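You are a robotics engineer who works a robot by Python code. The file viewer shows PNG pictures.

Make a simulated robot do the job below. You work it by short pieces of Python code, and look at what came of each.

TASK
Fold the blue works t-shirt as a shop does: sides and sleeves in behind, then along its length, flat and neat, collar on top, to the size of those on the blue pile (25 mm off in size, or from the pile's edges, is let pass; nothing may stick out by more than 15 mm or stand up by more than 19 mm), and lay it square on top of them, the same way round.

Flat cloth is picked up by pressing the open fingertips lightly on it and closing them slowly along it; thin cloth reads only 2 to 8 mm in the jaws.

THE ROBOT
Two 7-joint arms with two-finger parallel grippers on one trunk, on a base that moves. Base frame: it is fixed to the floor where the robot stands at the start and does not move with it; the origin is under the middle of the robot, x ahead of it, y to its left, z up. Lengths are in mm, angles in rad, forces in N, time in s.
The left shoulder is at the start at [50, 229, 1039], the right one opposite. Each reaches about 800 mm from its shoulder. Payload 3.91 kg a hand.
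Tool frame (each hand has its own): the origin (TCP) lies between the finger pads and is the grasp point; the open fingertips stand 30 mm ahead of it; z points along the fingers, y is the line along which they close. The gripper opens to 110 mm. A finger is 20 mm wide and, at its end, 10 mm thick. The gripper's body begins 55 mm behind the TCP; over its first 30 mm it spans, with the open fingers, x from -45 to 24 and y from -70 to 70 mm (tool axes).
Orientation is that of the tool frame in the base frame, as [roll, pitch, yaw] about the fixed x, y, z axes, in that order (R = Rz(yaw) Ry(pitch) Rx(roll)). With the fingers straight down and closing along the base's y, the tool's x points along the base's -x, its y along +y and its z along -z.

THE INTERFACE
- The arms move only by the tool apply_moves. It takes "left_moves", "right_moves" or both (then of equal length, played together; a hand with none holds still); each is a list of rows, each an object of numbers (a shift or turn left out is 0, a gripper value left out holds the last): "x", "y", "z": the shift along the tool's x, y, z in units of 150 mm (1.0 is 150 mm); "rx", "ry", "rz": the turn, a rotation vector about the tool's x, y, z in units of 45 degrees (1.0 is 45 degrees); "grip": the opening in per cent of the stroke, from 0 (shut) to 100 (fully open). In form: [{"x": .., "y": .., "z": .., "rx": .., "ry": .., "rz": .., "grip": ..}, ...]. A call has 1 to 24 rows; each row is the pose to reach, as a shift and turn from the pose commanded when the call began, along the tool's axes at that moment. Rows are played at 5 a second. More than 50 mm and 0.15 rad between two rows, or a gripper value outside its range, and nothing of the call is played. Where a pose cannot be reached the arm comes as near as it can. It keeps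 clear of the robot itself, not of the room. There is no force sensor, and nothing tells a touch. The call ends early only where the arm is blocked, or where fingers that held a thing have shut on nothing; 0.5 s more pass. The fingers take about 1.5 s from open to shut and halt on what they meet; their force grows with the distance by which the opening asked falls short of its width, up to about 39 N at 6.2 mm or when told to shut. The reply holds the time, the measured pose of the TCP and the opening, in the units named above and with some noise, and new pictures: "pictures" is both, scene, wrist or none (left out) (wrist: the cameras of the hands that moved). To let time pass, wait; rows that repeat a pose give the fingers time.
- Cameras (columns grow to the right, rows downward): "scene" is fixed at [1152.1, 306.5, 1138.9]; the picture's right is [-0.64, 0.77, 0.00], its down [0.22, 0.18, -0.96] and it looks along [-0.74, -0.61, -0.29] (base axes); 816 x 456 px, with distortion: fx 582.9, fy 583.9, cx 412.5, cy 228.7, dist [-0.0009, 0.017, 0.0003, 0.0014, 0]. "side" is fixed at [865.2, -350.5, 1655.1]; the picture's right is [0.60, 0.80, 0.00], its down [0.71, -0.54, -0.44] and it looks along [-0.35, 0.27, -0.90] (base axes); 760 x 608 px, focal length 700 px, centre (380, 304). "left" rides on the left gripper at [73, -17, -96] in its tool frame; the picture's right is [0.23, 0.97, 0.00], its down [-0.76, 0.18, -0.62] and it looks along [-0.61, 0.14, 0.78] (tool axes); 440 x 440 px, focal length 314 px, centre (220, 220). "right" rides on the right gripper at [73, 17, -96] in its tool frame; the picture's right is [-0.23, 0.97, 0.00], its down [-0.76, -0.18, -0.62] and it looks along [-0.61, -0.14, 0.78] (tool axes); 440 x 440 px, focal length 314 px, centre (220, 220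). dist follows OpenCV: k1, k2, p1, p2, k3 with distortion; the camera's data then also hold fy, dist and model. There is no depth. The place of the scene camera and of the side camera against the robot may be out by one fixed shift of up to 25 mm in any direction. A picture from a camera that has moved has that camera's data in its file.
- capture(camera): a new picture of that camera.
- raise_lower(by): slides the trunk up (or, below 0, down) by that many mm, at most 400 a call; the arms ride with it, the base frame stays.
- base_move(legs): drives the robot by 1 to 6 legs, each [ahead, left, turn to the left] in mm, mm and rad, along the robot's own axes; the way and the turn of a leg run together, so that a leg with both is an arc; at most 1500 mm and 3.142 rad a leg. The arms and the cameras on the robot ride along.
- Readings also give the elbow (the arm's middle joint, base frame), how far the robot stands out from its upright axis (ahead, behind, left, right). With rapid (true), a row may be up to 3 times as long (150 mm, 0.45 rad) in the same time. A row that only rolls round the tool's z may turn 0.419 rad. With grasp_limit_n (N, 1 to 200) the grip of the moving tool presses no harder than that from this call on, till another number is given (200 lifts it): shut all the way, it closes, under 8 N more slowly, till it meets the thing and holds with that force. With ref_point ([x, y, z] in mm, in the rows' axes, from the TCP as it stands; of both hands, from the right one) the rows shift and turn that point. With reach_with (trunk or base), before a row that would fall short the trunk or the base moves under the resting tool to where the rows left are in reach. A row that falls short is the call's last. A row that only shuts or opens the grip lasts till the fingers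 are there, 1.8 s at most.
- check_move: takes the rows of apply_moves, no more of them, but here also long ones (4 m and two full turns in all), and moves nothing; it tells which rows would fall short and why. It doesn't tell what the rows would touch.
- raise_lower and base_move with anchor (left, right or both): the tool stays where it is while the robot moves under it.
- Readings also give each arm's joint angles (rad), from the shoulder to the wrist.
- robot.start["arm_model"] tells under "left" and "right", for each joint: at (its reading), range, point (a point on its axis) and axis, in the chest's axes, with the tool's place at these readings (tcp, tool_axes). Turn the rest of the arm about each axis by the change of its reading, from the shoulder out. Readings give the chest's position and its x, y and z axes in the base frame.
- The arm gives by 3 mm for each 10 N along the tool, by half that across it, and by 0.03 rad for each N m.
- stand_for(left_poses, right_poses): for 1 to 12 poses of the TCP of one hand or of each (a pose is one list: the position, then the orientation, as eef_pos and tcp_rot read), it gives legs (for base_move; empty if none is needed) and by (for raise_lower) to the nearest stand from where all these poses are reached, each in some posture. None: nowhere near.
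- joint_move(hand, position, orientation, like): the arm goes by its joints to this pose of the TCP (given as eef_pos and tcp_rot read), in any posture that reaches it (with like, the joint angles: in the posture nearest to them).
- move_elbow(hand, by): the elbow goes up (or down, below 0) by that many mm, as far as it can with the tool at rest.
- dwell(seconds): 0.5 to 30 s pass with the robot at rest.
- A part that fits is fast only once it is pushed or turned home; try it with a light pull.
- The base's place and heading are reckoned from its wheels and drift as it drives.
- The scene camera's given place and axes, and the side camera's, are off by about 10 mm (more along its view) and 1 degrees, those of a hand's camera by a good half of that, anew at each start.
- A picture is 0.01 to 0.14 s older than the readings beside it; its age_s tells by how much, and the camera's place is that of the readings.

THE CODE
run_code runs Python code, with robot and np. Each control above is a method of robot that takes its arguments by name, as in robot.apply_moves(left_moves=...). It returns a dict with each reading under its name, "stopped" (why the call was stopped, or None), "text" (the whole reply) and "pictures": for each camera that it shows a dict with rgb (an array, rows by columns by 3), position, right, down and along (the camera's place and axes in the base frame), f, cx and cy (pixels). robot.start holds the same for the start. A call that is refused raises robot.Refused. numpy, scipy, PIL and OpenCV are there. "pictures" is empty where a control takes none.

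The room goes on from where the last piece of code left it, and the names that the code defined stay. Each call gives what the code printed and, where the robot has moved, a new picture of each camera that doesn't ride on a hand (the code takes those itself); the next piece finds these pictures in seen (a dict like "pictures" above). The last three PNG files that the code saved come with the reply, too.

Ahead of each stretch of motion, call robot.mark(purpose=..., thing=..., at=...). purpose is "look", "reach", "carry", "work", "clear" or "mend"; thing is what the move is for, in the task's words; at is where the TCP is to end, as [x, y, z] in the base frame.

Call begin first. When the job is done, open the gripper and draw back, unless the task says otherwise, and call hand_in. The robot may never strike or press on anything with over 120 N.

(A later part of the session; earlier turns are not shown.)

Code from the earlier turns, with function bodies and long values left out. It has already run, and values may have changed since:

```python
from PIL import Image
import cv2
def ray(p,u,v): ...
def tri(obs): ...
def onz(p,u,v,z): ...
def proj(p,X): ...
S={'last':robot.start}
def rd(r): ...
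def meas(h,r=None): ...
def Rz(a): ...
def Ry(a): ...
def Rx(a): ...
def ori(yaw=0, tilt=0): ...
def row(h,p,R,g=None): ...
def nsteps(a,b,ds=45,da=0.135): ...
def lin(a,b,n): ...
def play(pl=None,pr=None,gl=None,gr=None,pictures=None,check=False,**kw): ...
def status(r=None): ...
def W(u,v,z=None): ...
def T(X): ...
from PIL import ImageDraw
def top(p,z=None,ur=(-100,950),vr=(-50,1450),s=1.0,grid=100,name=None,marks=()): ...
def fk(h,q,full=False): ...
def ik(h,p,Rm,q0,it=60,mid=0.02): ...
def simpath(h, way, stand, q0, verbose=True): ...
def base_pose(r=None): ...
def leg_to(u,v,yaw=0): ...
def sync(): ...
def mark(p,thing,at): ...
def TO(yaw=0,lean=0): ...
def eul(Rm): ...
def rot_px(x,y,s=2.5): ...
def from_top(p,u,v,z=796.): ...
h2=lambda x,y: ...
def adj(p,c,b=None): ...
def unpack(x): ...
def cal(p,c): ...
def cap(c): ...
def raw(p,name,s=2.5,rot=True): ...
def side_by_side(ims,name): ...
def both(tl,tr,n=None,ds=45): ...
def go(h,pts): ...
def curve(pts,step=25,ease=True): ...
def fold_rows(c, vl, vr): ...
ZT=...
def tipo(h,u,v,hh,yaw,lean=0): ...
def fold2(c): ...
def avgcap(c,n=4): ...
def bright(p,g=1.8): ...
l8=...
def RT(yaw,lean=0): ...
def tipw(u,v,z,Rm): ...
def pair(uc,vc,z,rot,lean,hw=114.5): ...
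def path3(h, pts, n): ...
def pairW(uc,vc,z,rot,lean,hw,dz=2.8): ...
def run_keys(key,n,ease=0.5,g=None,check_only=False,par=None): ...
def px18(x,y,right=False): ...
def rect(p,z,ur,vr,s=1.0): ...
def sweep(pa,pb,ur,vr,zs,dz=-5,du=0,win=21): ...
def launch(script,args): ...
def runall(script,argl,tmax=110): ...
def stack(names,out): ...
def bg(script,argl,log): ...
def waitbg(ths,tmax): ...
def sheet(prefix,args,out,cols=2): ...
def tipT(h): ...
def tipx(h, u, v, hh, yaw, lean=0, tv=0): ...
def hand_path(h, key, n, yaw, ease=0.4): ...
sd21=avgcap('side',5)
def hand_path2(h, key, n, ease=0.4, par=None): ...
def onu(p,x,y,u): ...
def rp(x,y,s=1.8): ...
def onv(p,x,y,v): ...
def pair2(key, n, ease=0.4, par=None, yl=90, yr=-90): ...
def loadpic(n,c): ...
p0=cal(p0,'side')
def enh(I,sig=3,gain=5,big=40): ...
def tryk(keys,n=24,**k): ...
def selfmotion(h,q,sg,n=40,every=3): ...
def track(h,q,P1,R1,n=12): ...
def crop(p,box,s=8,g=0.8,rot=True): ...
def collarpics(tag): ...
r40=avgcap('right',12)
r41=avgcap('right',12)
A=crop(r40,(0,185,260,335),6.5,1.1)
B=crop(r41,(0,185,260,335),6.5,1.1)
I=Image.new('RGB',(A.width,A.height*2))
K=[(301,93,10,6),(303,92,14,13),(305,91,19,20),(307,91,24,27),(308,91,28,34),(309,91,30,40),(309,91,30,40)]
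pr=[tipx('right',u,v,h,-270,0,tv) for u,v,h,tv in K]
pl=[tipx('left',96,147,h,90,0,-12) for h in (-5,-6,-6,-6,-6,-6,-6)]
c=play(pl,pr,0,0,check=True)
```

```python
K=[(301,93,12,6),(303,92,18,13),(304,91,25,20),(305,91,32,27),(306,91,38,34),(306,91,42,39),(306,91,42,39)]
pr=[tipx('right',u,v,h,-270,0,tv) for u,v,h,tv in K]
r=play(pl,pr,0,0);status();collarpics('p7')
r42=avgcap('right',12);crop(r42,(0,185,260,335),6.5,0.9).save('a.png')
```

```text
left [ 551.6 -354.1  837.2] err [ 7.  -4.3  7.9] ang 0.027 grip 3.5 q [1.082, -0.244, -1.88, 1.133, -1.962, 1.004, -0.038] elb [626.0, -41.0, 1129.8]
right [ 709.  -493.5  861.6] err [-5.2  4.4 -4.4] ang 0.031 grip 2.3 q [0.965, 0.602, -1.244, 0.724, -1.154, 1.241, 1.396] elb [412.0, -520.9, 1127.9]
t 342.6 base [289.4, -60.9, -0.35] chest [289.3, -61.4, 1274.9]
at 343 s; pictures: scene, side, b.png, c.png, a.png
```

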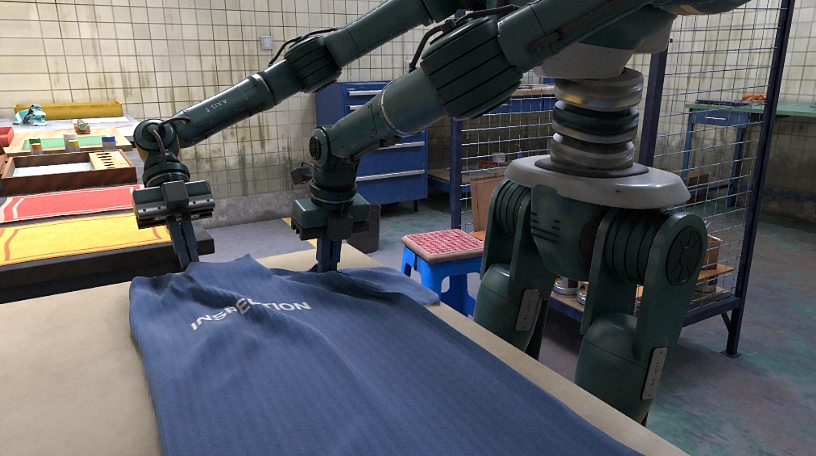

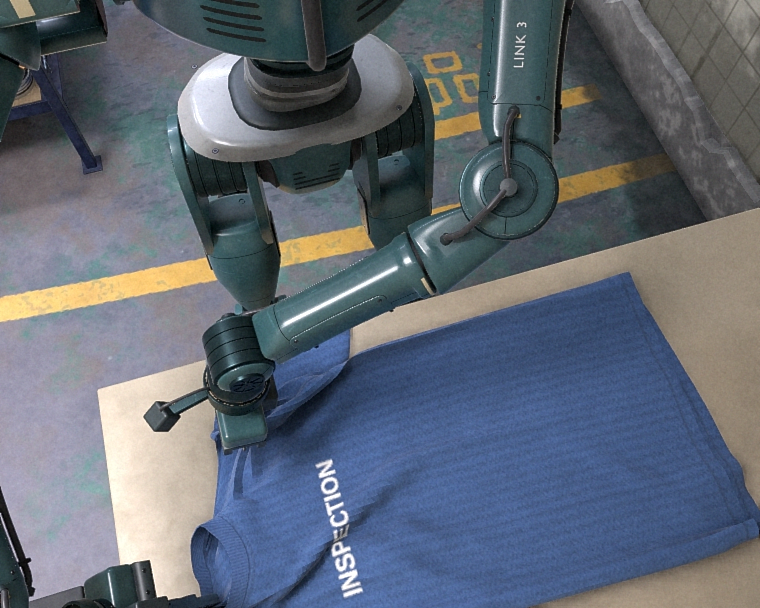

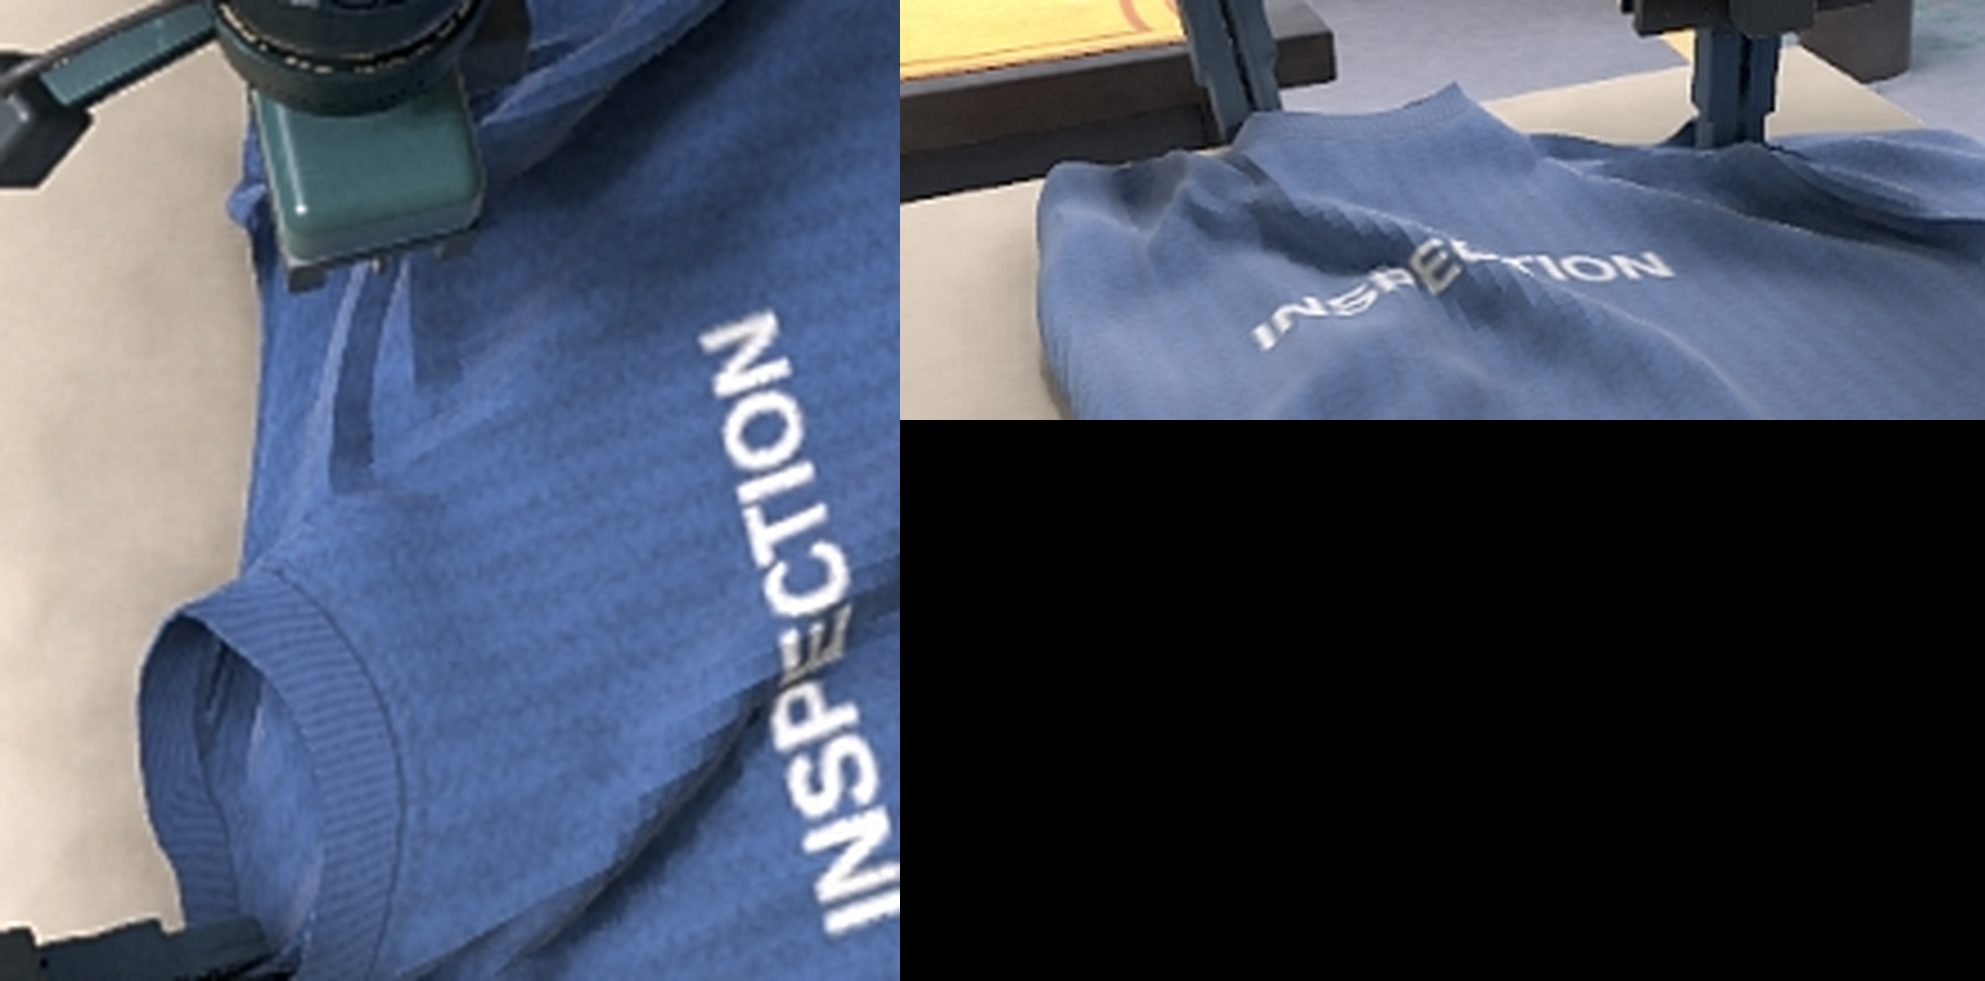

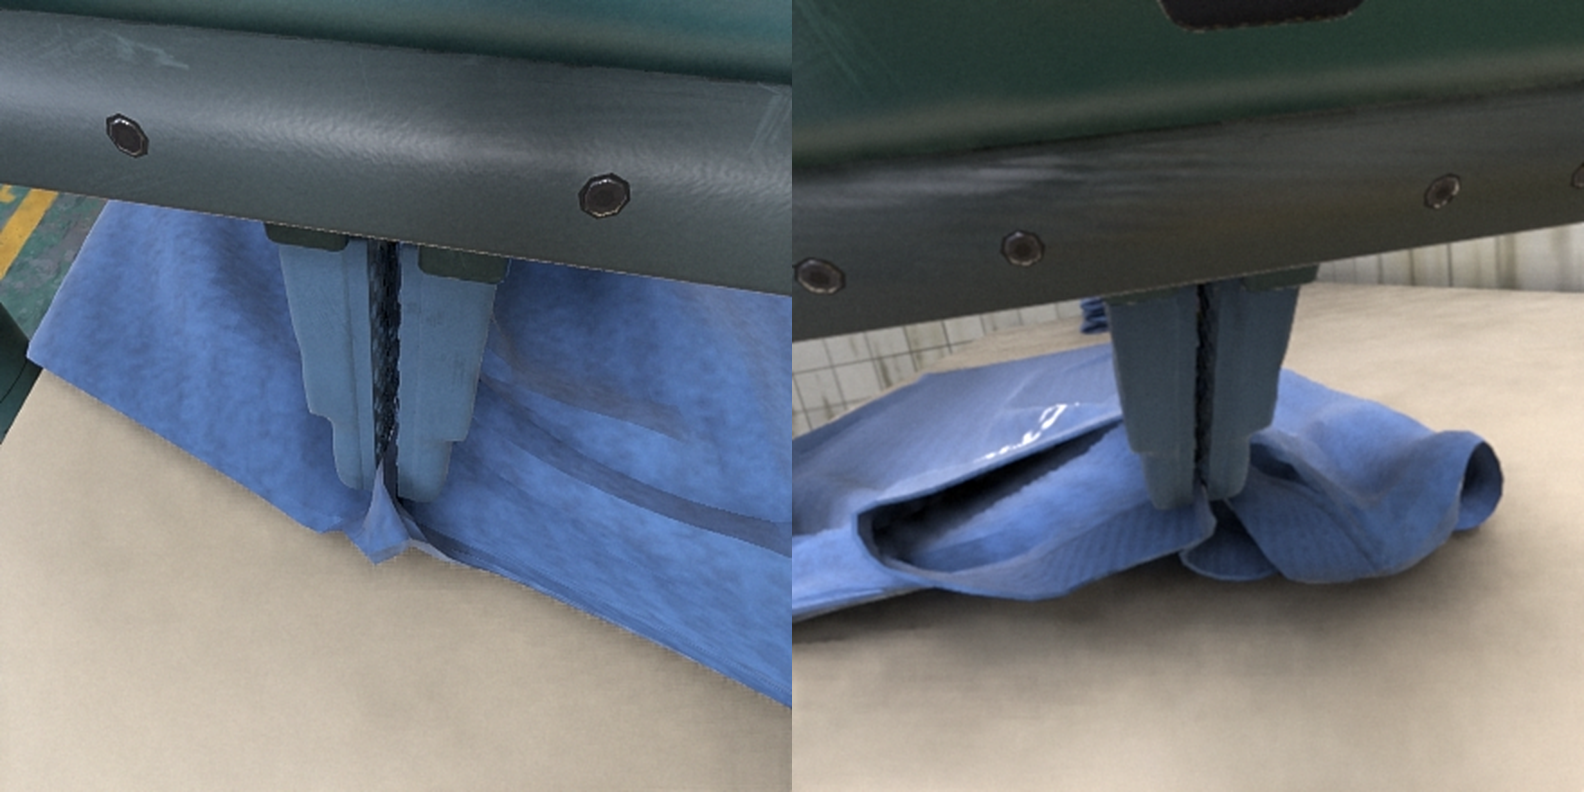

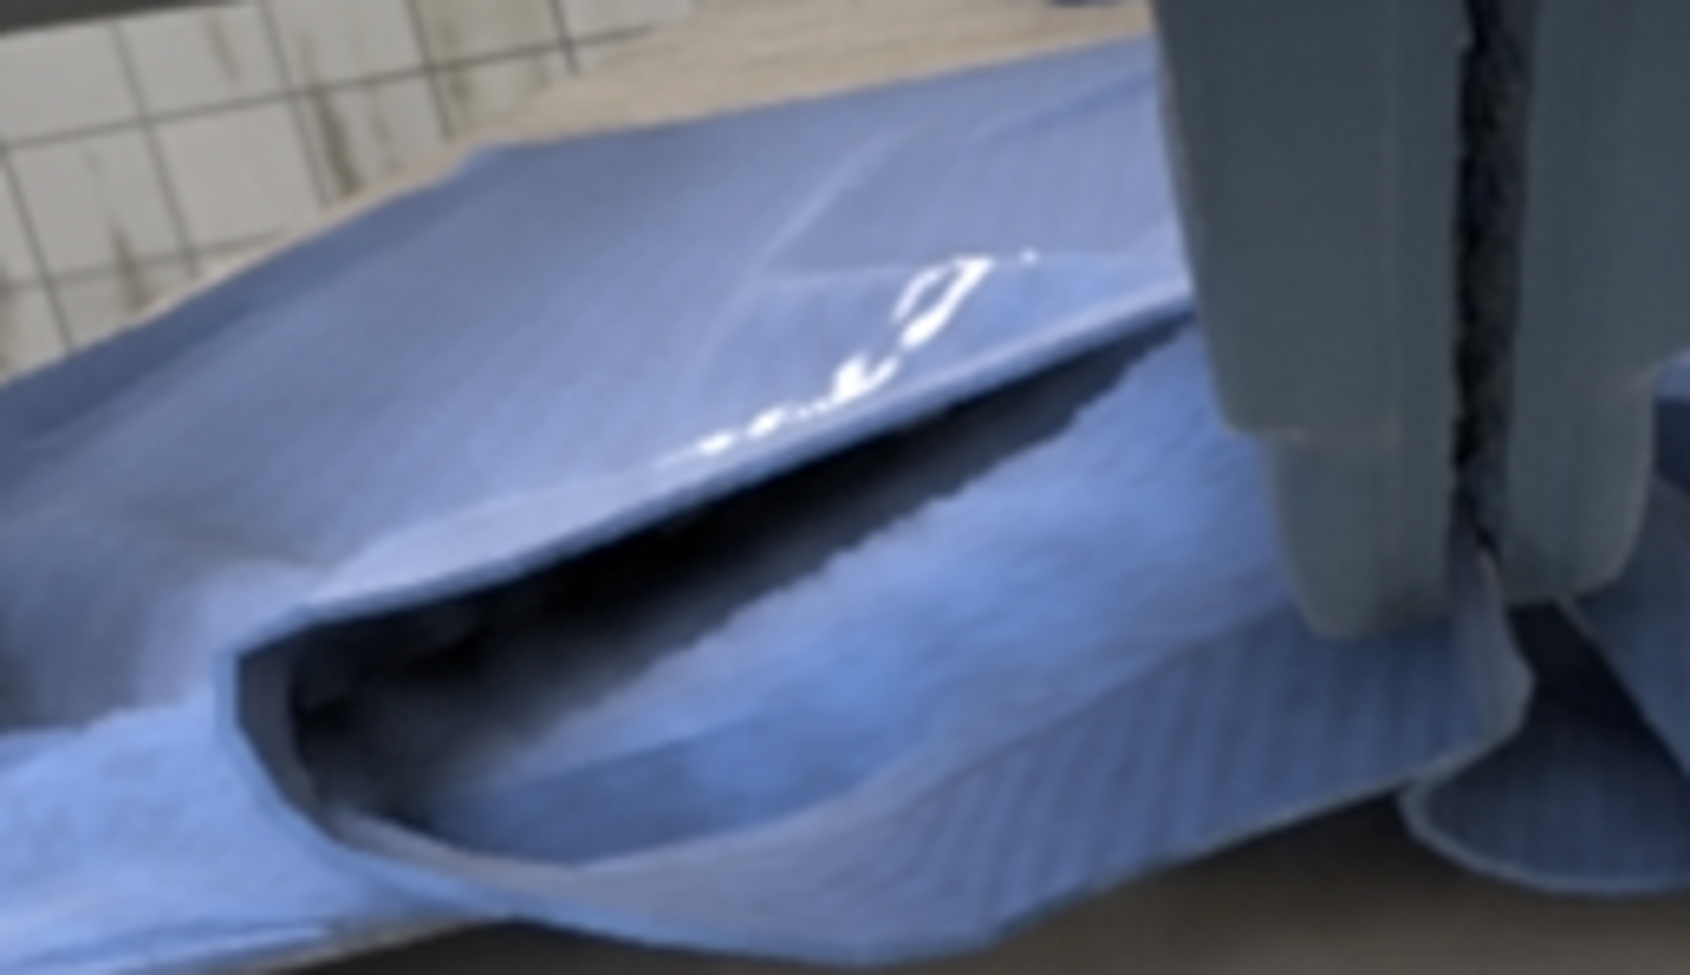

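```python
K=[(301,91,37,33),(295,92,30,26),(289,93,22,19),(284,94,14,12),(280,95,8,6),(279,95,6,4),(279,95,6,4),(279,95,6,4),(279,94,25,6),(274,90,45,13),(260,84,55,20),(245,79,55,27),(230,75,50,34),(222,74,45,39)]
g=[0,0,0,0,0,0,13,22,24,35,55,75,95,100]
pr=[tipx('right',u,v,h,-270,0,tv) for u,v,h,tv in K]
pl=[tipx('left',96,147,h,90,0,-12) for h in [-5,-4,-3,-2]+[-2]*10]
c=play(pl,pr,0,g,check=True);print(c)
if 'fall short' not in c:
    r=play(pl,pr,0,g);status();collarpics('p8')
    r43=avgcap('right',20);crop(r43,(40,225,380,345),5.5,0.9).save('a.png')
```

```text
every row is in reach
left [ 545.6 -350.9  836.9] err [ 1.  -1.1  3.6] ang 0.007 grip 3.1 q [1.08, -0.243, -1.88, 1.145, -1.946, 1.016, -0.045] elb [627.0, -40.9, 1130.1]
right [ 630.8 -485.5  869.8] err [ 1.3 -0.4  0.8] ang 0.01 grip 109.6 q [0.848, 0.941, -1.297, 1.257, -1.115, 1.033, 1.527] elb [319.0, -571.2, 1148.0]
t 346.4 base [289.4, -60.9, -0.35] chest [289.7, -61.8, 1274.9]
at 346 s; pictures: scene, side, b.png, c.png, a.png
```

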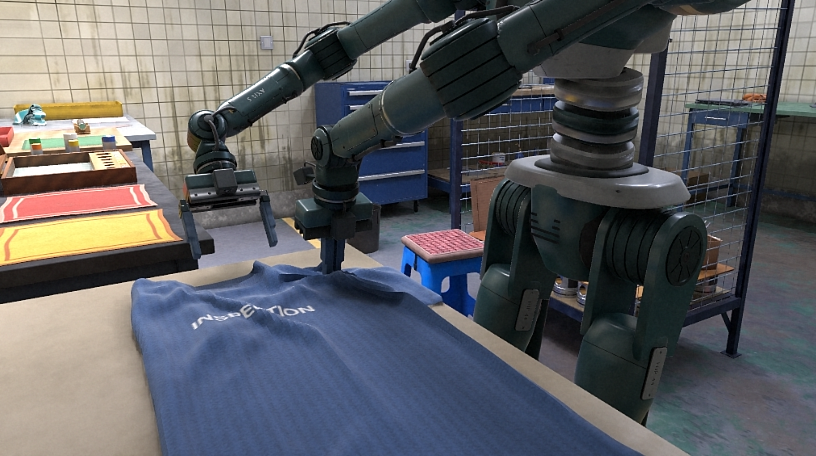

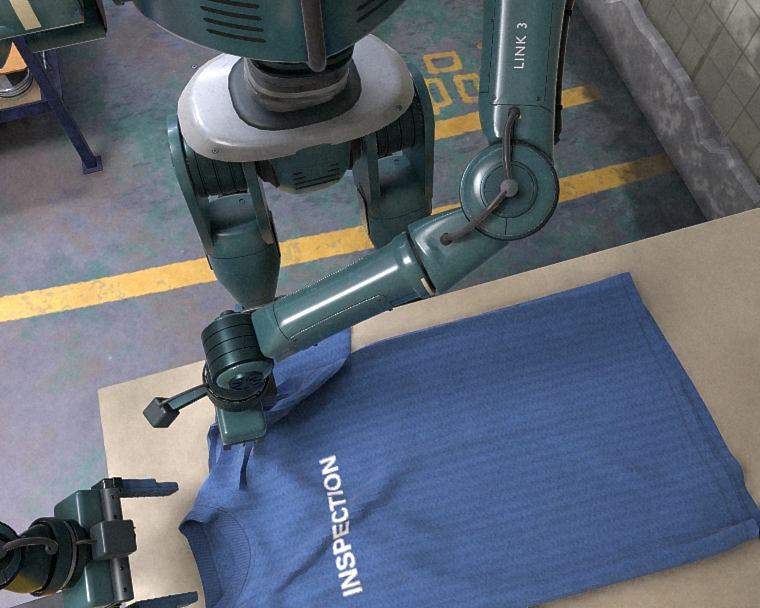

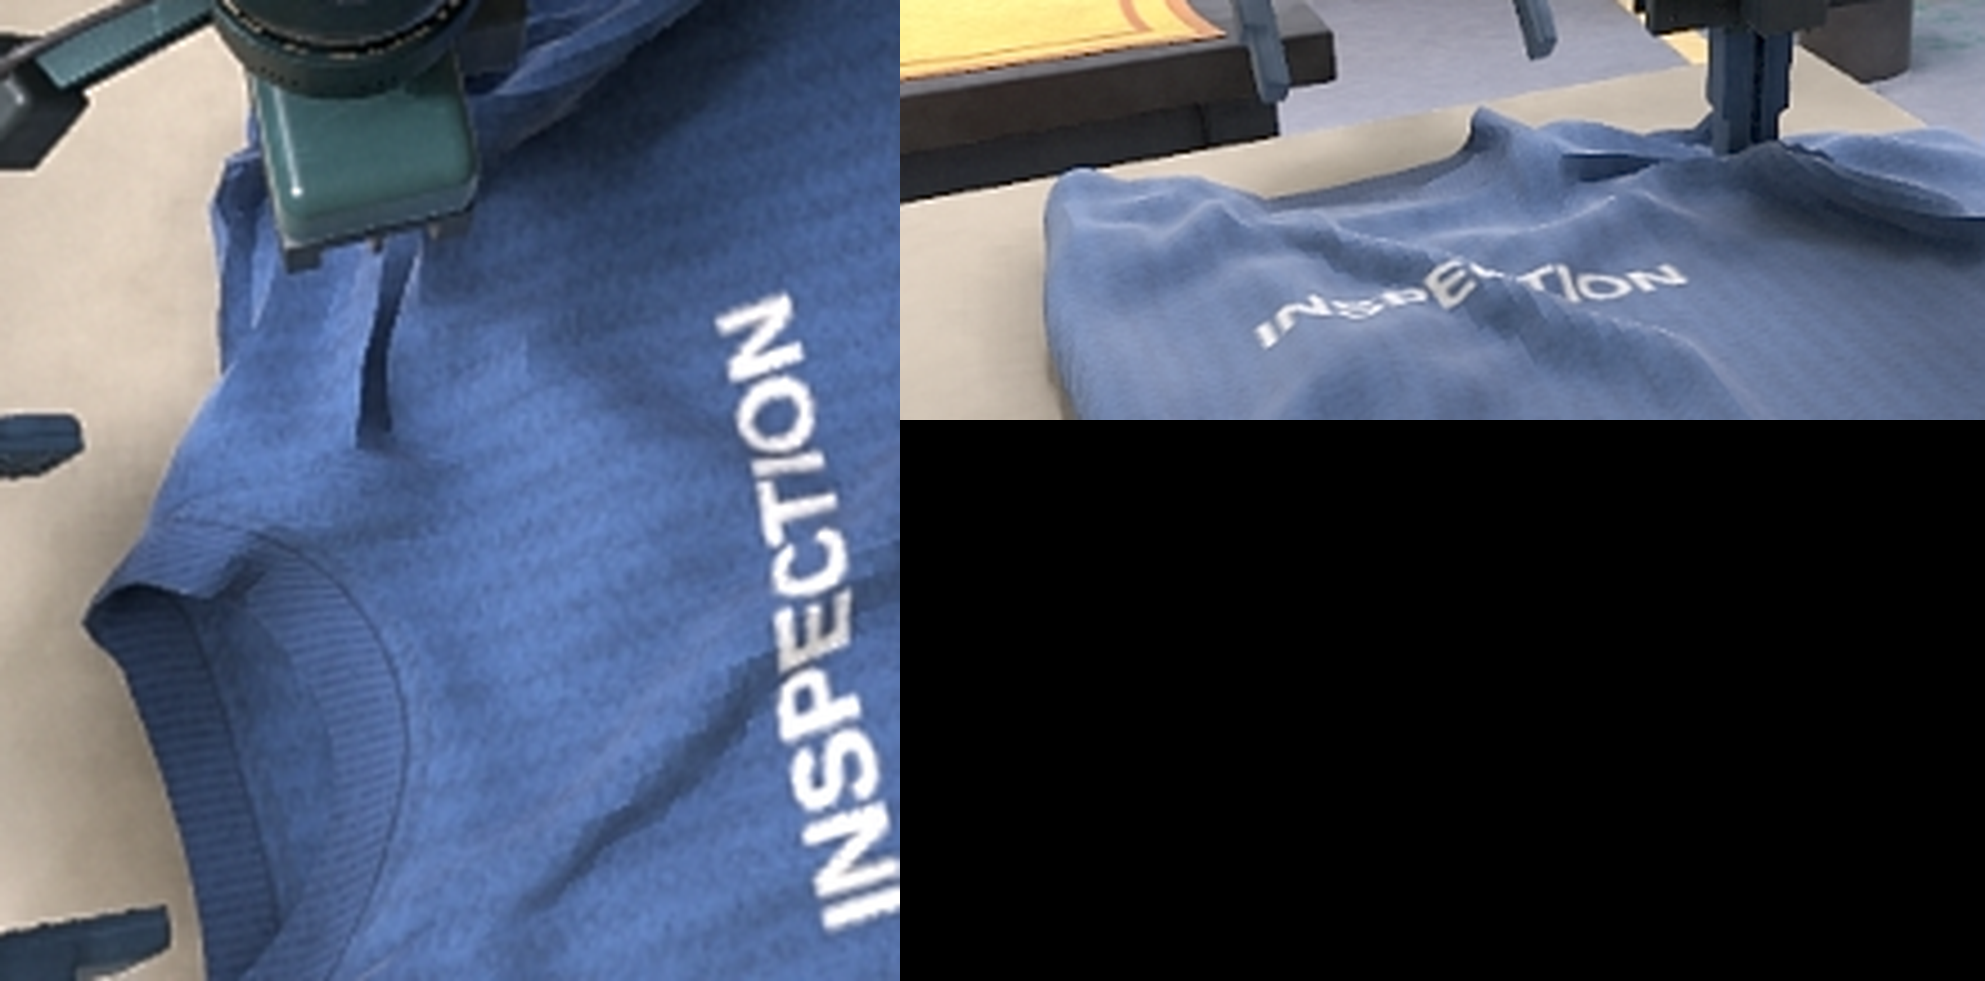

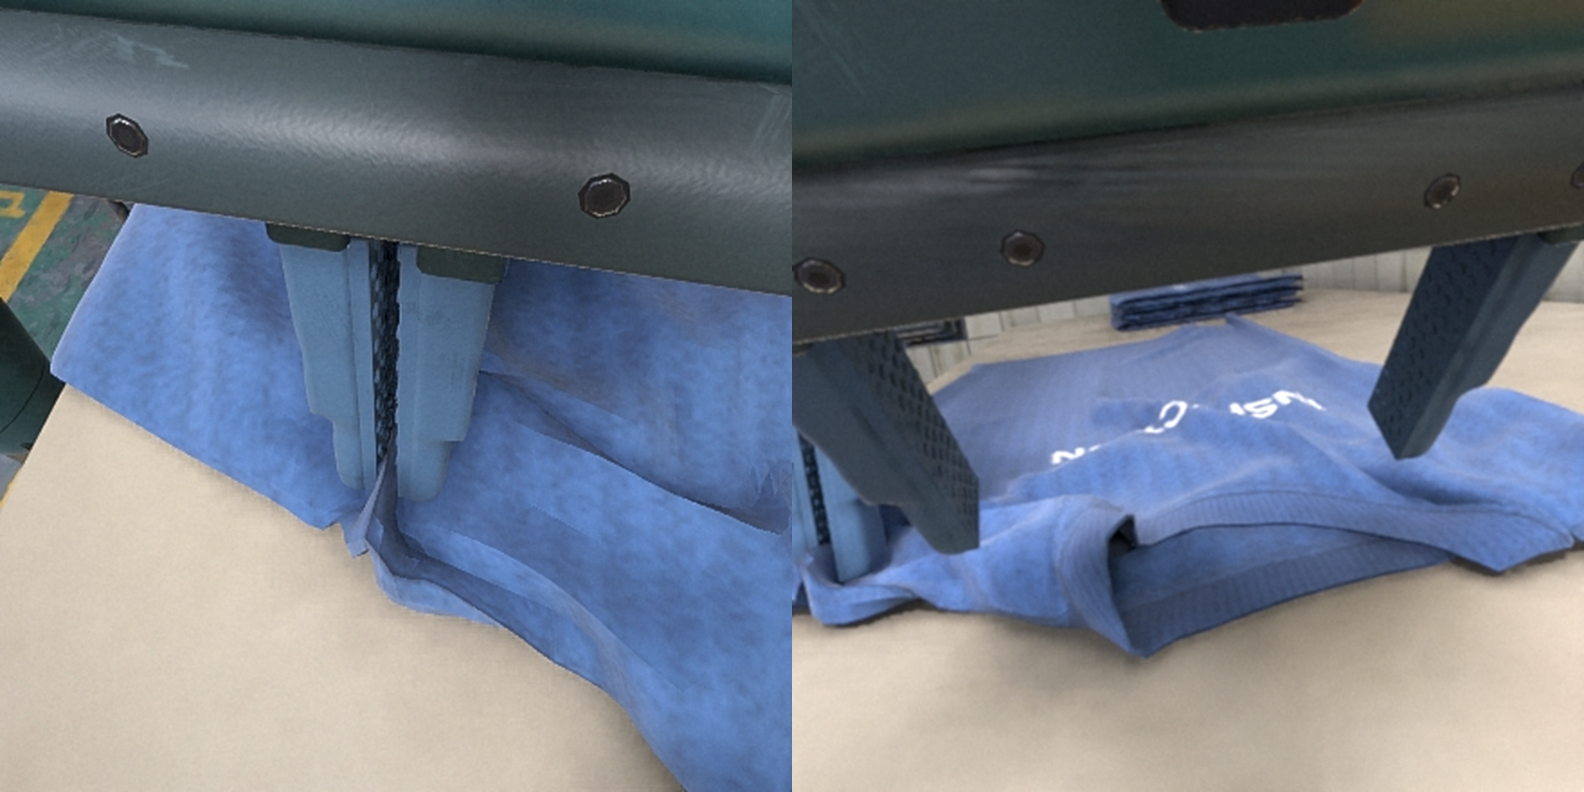

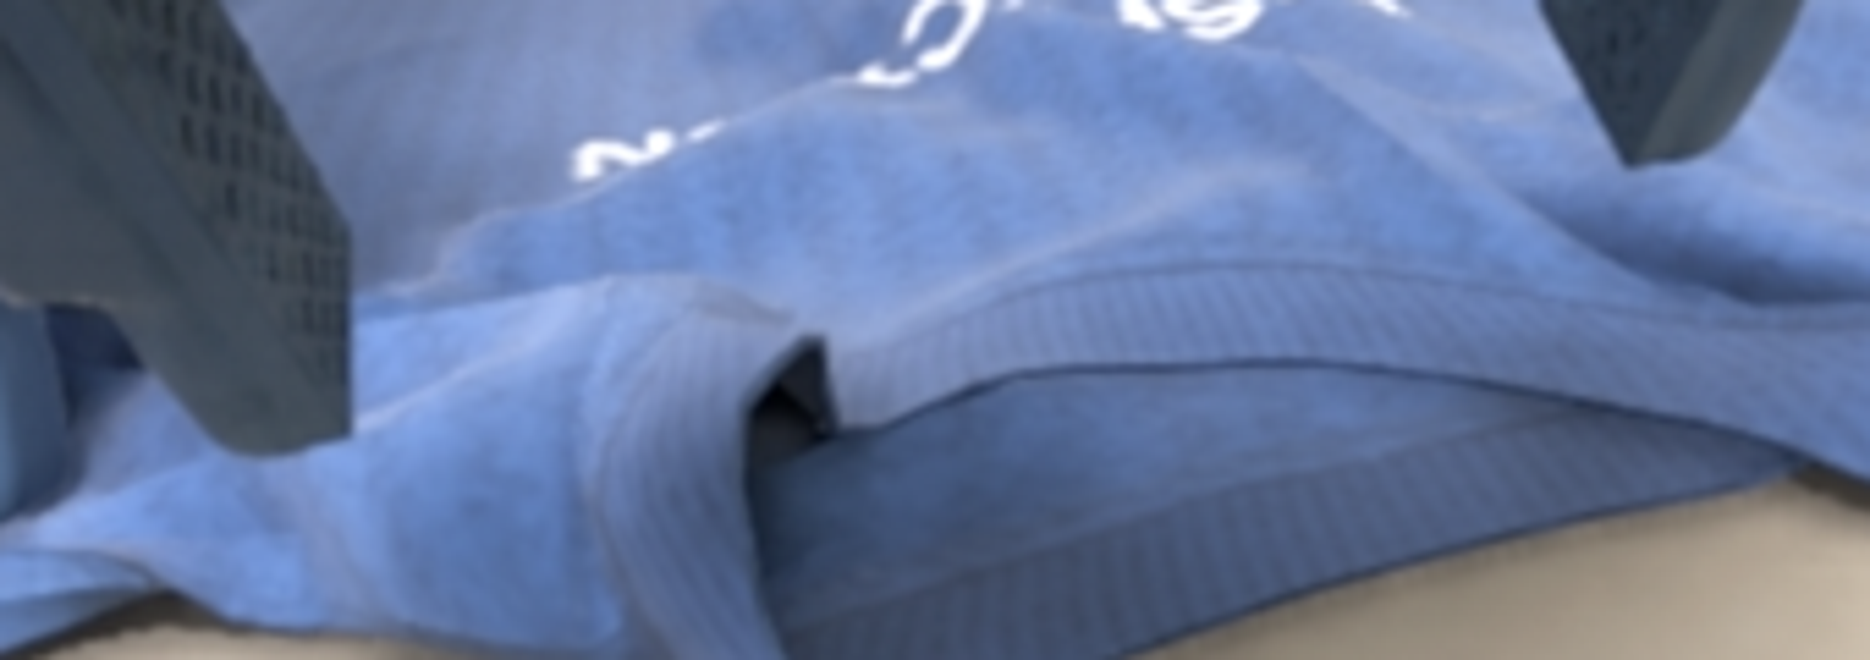

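```python
sd,sc,l,r_=S['p8']
for nm,(x,y) in dict(Atip=(1490,570),Btip=(1143,655)).items():
    print(nm,T(onz(r43,*rp(x-792,y),807)))
print('Btip side',T(onz(sd,160+85/4.5,390+622/4.5,807)))
X,e=tri([(r43,*rp(1131-792,515)),(sd,160+215/4.5,390+597/4.5)]);print('arch',T(X),e)
X,e=tri([(sc,90+(1480-900)/3.5,230+110/3.5),(sd,160+215/4.5,390+597/4.5)]);print('arch',T(X),e)
sd43=avgcap('side',6)
side_by_side([top(sd43,z=ZT+3,ur=(-30,400),vr=(40,400),s=2.4,grid=50),top(r43,z=ZT+5,ur=(-30,400),vr=(40,400),s=2.4,grid=50)],'b.png')
A=top(p0,z=ZT+3,ur=(100,480),vr=(540,840),s=2.4,grid=50)
B=top(sd21,z=ZT+3,ur=(100,480),vr=(150,450),s=2.4,grid=50)
side_by_side([A,B],'a.png')
```

```text
Atip [303.4  58.2 807. ]
Btip [206.   56.4 807. ]
Btip side [203.4  71.7 807. ]
arch [209.9 107.5 821.2] [0.2, 0.2]
arch [209.5 109.9 831.9] [3.0, 3.0]
at 346 s; pictures: b.png, a.png
```

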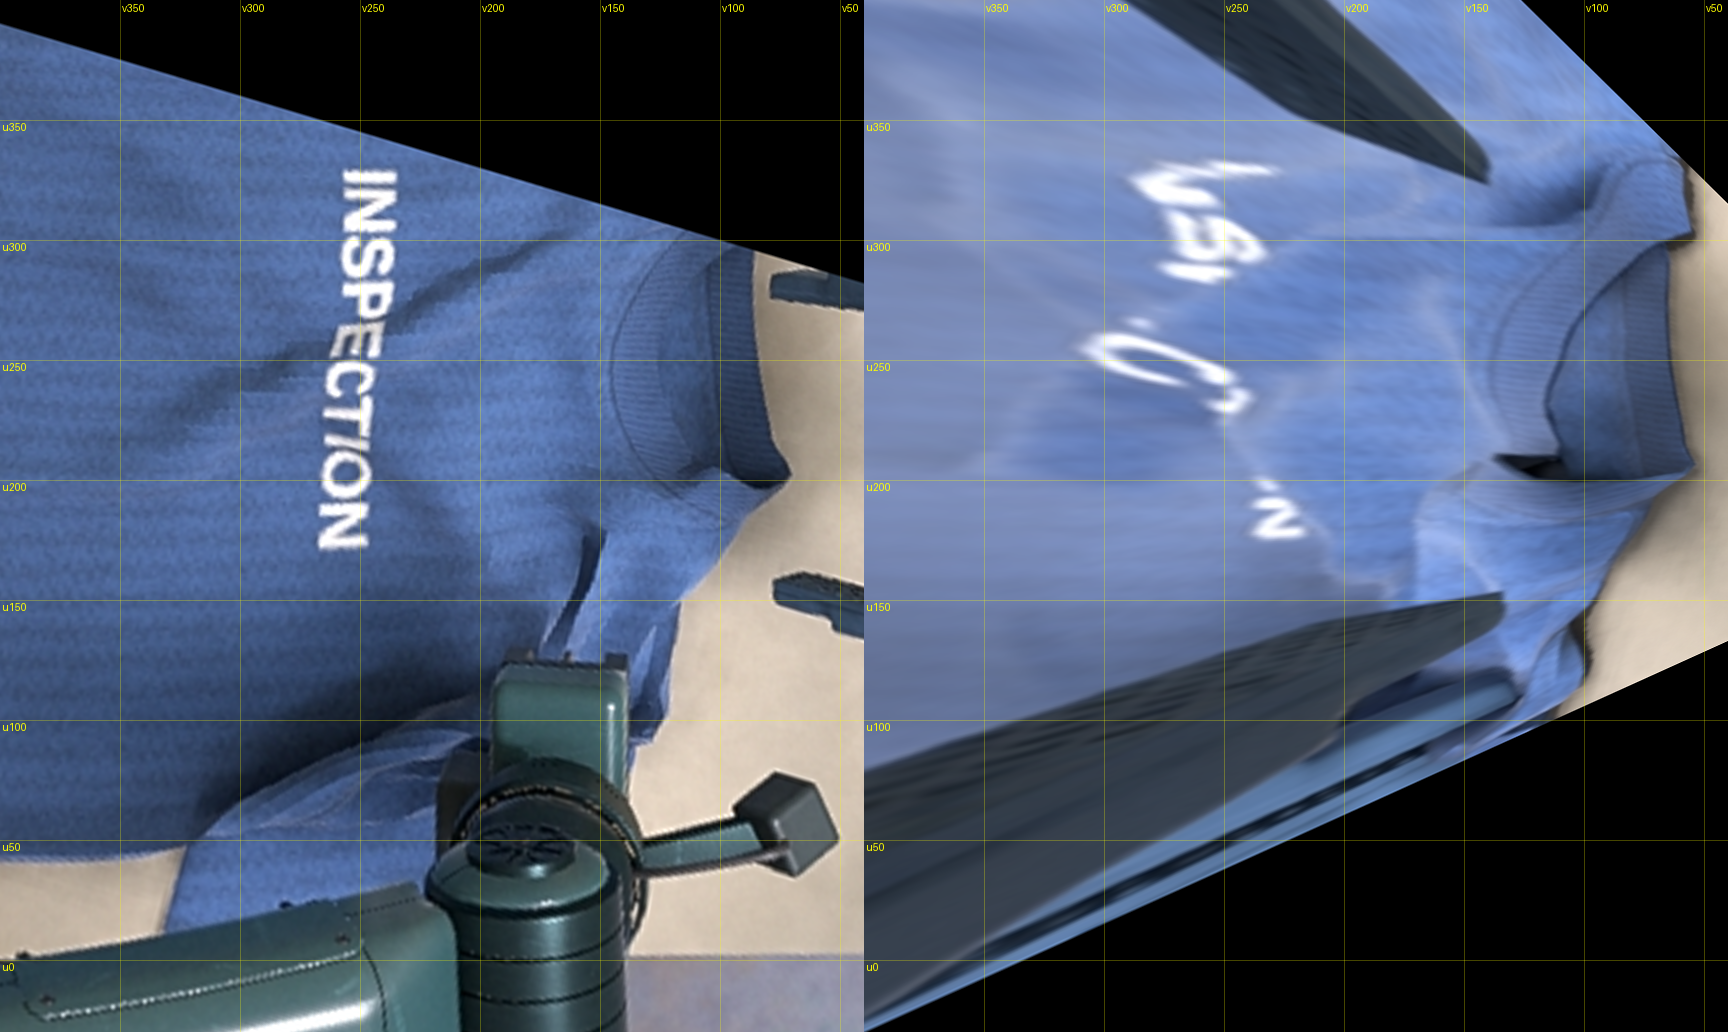

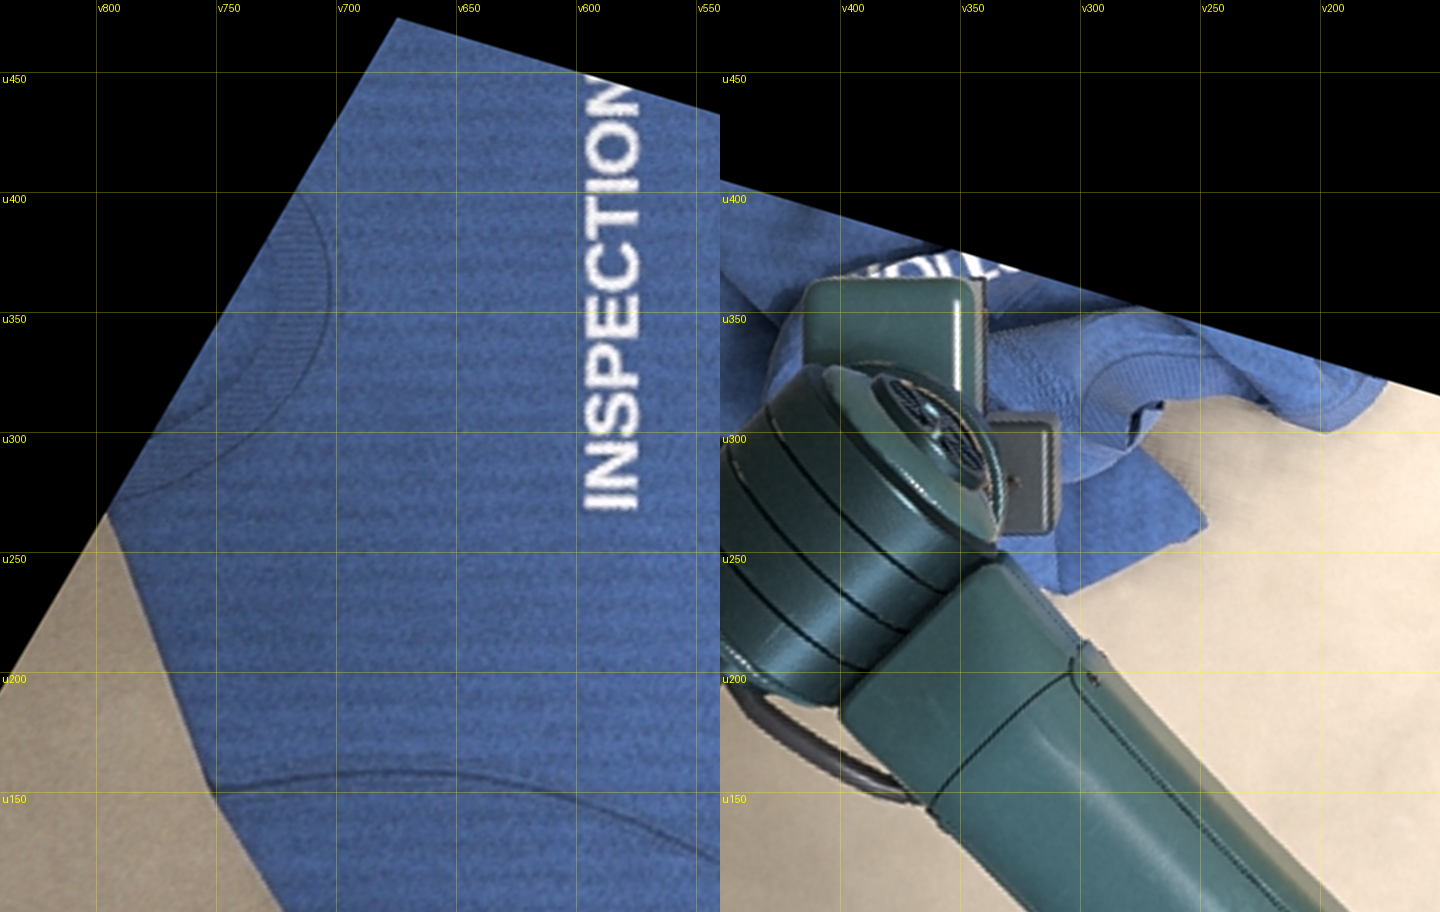

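```python
names=['L1','l4','l5','l6','l8','l9','l10','l11','l12','r12','l13','r13','l14','r14','l15','r15']
I=Image.new('RGB',(4*440,4*440))
for i,nm in enumerate(names):
    J=Image.fromarray(globals()[nm]['rgb']).rotate(180);ImageDraw.Draw(J).text((5,5),nm,fill=(255,255,0));I.paste(J,((i%4)*440,(i//4)*440))
I.save('a.png')
```

```text
at 346 s; pictures: a.png
```

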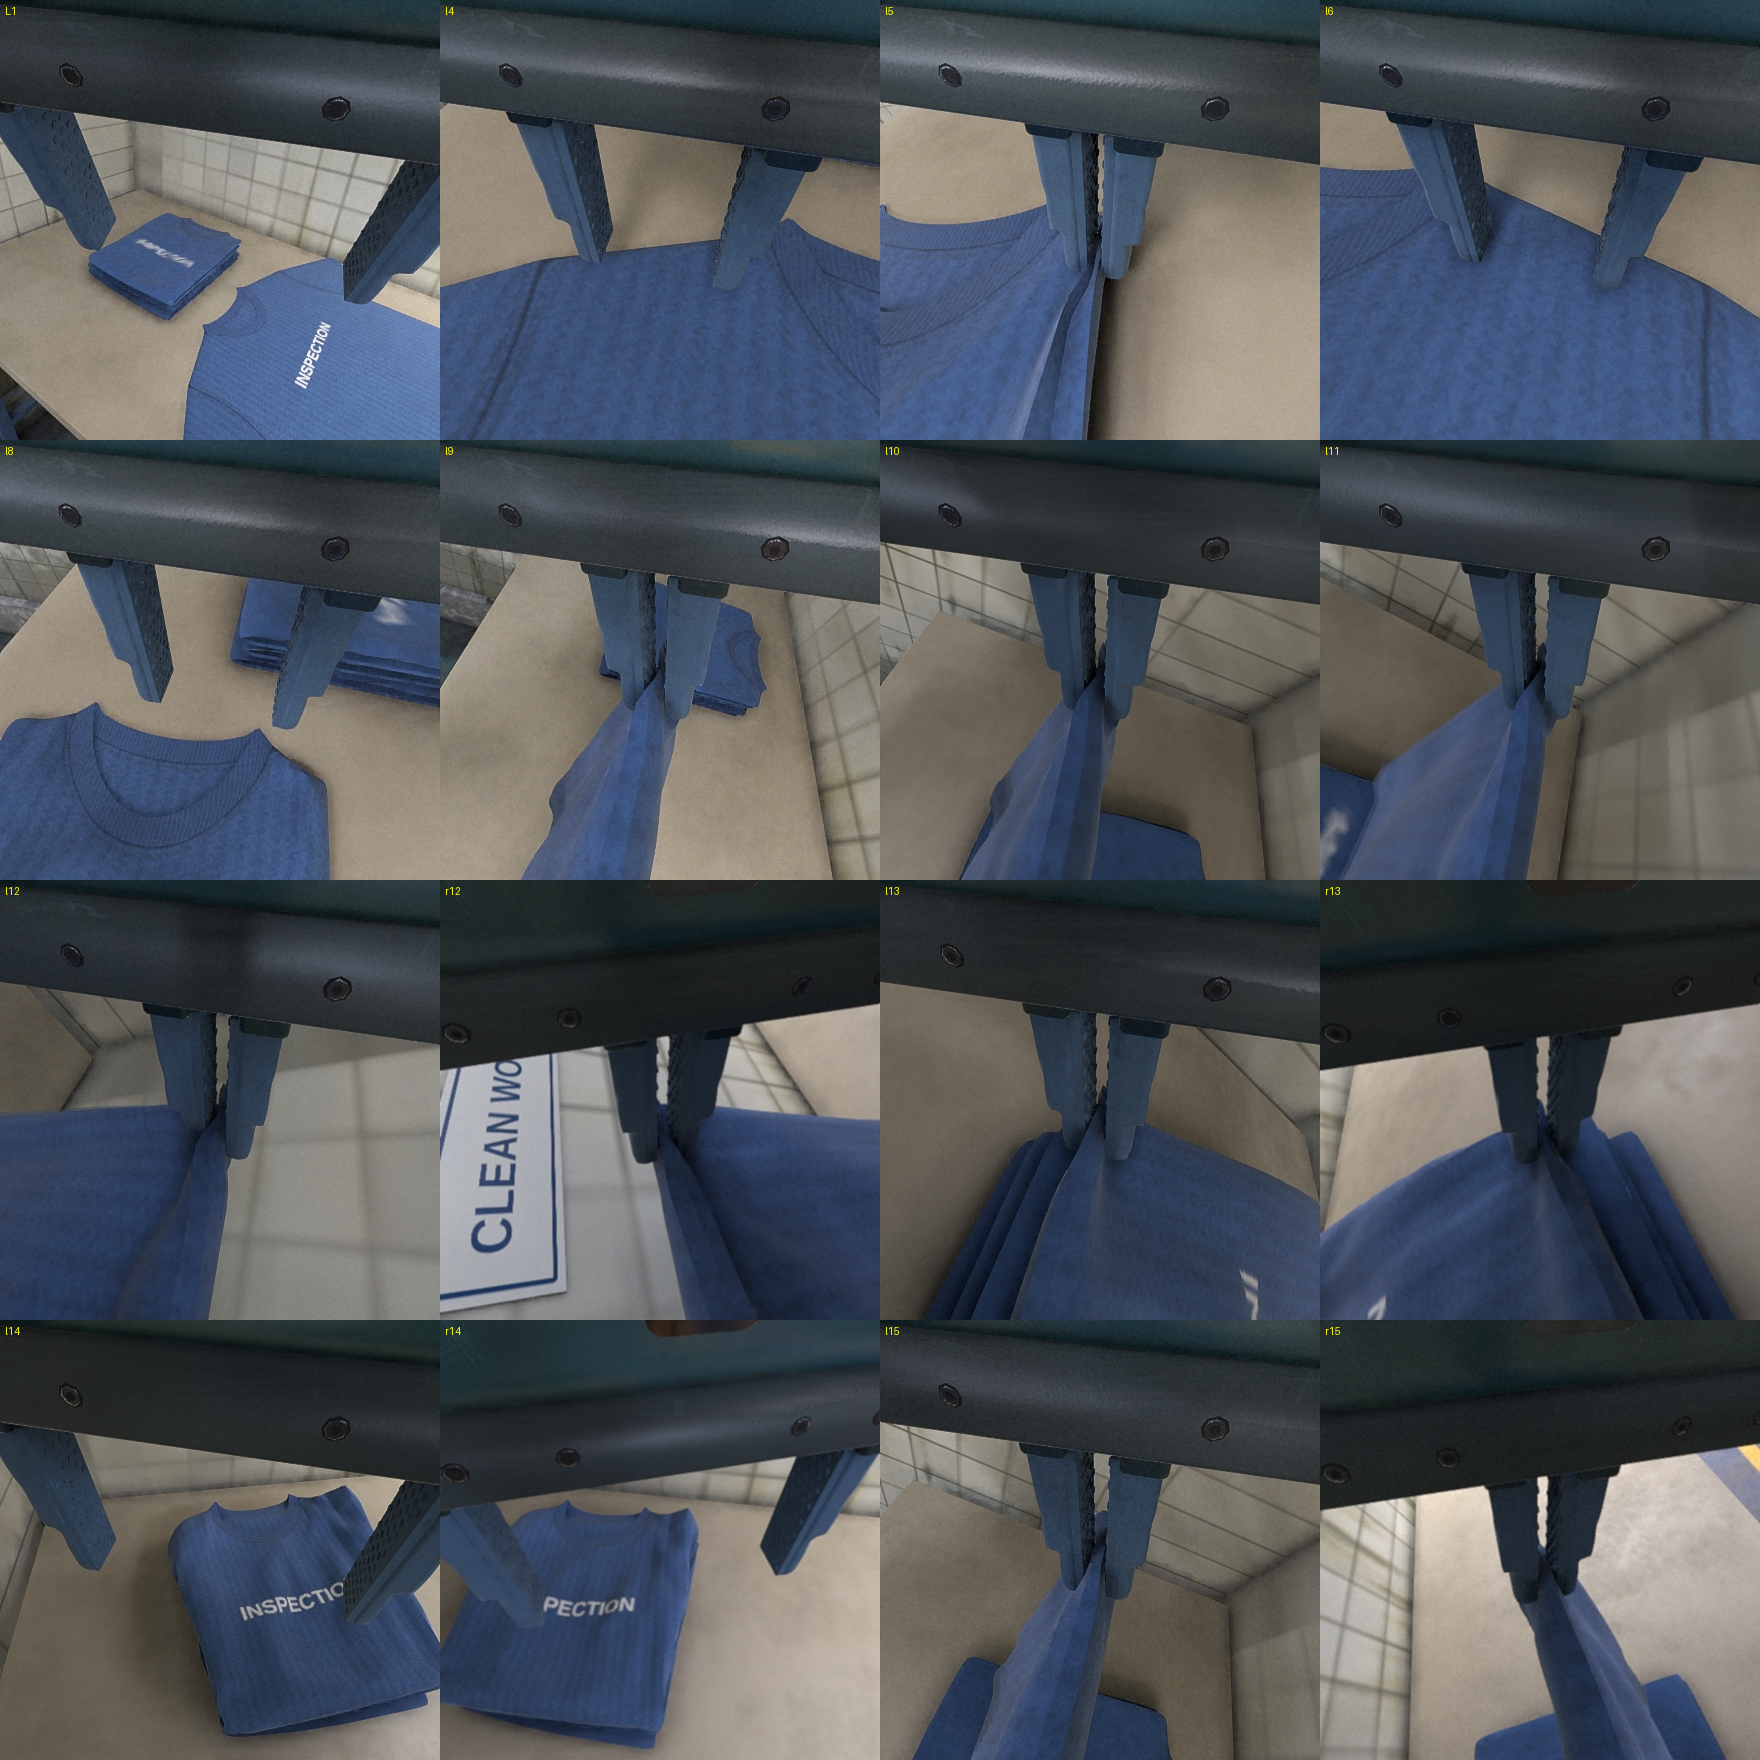

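```python
X=T(onz(l8,*rp(165*1.8,330*1.8),809));print(X)
A=top(l8,z=ZT+6,ur=(int(X[0])-130,int(X[0])+130),vr=(int(X[1])-90,int(X[1])+70),s=5,grid=0).rotate(180)
B=top(r43,z=ZT+3,ur=(125,385),vr=(35,195),s=5,grid=0)
def sh(I,k=1.5,s=6,g=0.8):
    a=(np.array(I)/255.)**g*255;a=np.clip(a+k*(a-cv2.GaussianBlur(a,(0,0),s)),0,255);return Image.fromarray(a.astype('u1'))
side_by_side([sh(A),sh(B)],'a.png')
```

```text
[214.1 758.4 809. ]
at 346 s; pictures: a.png
```

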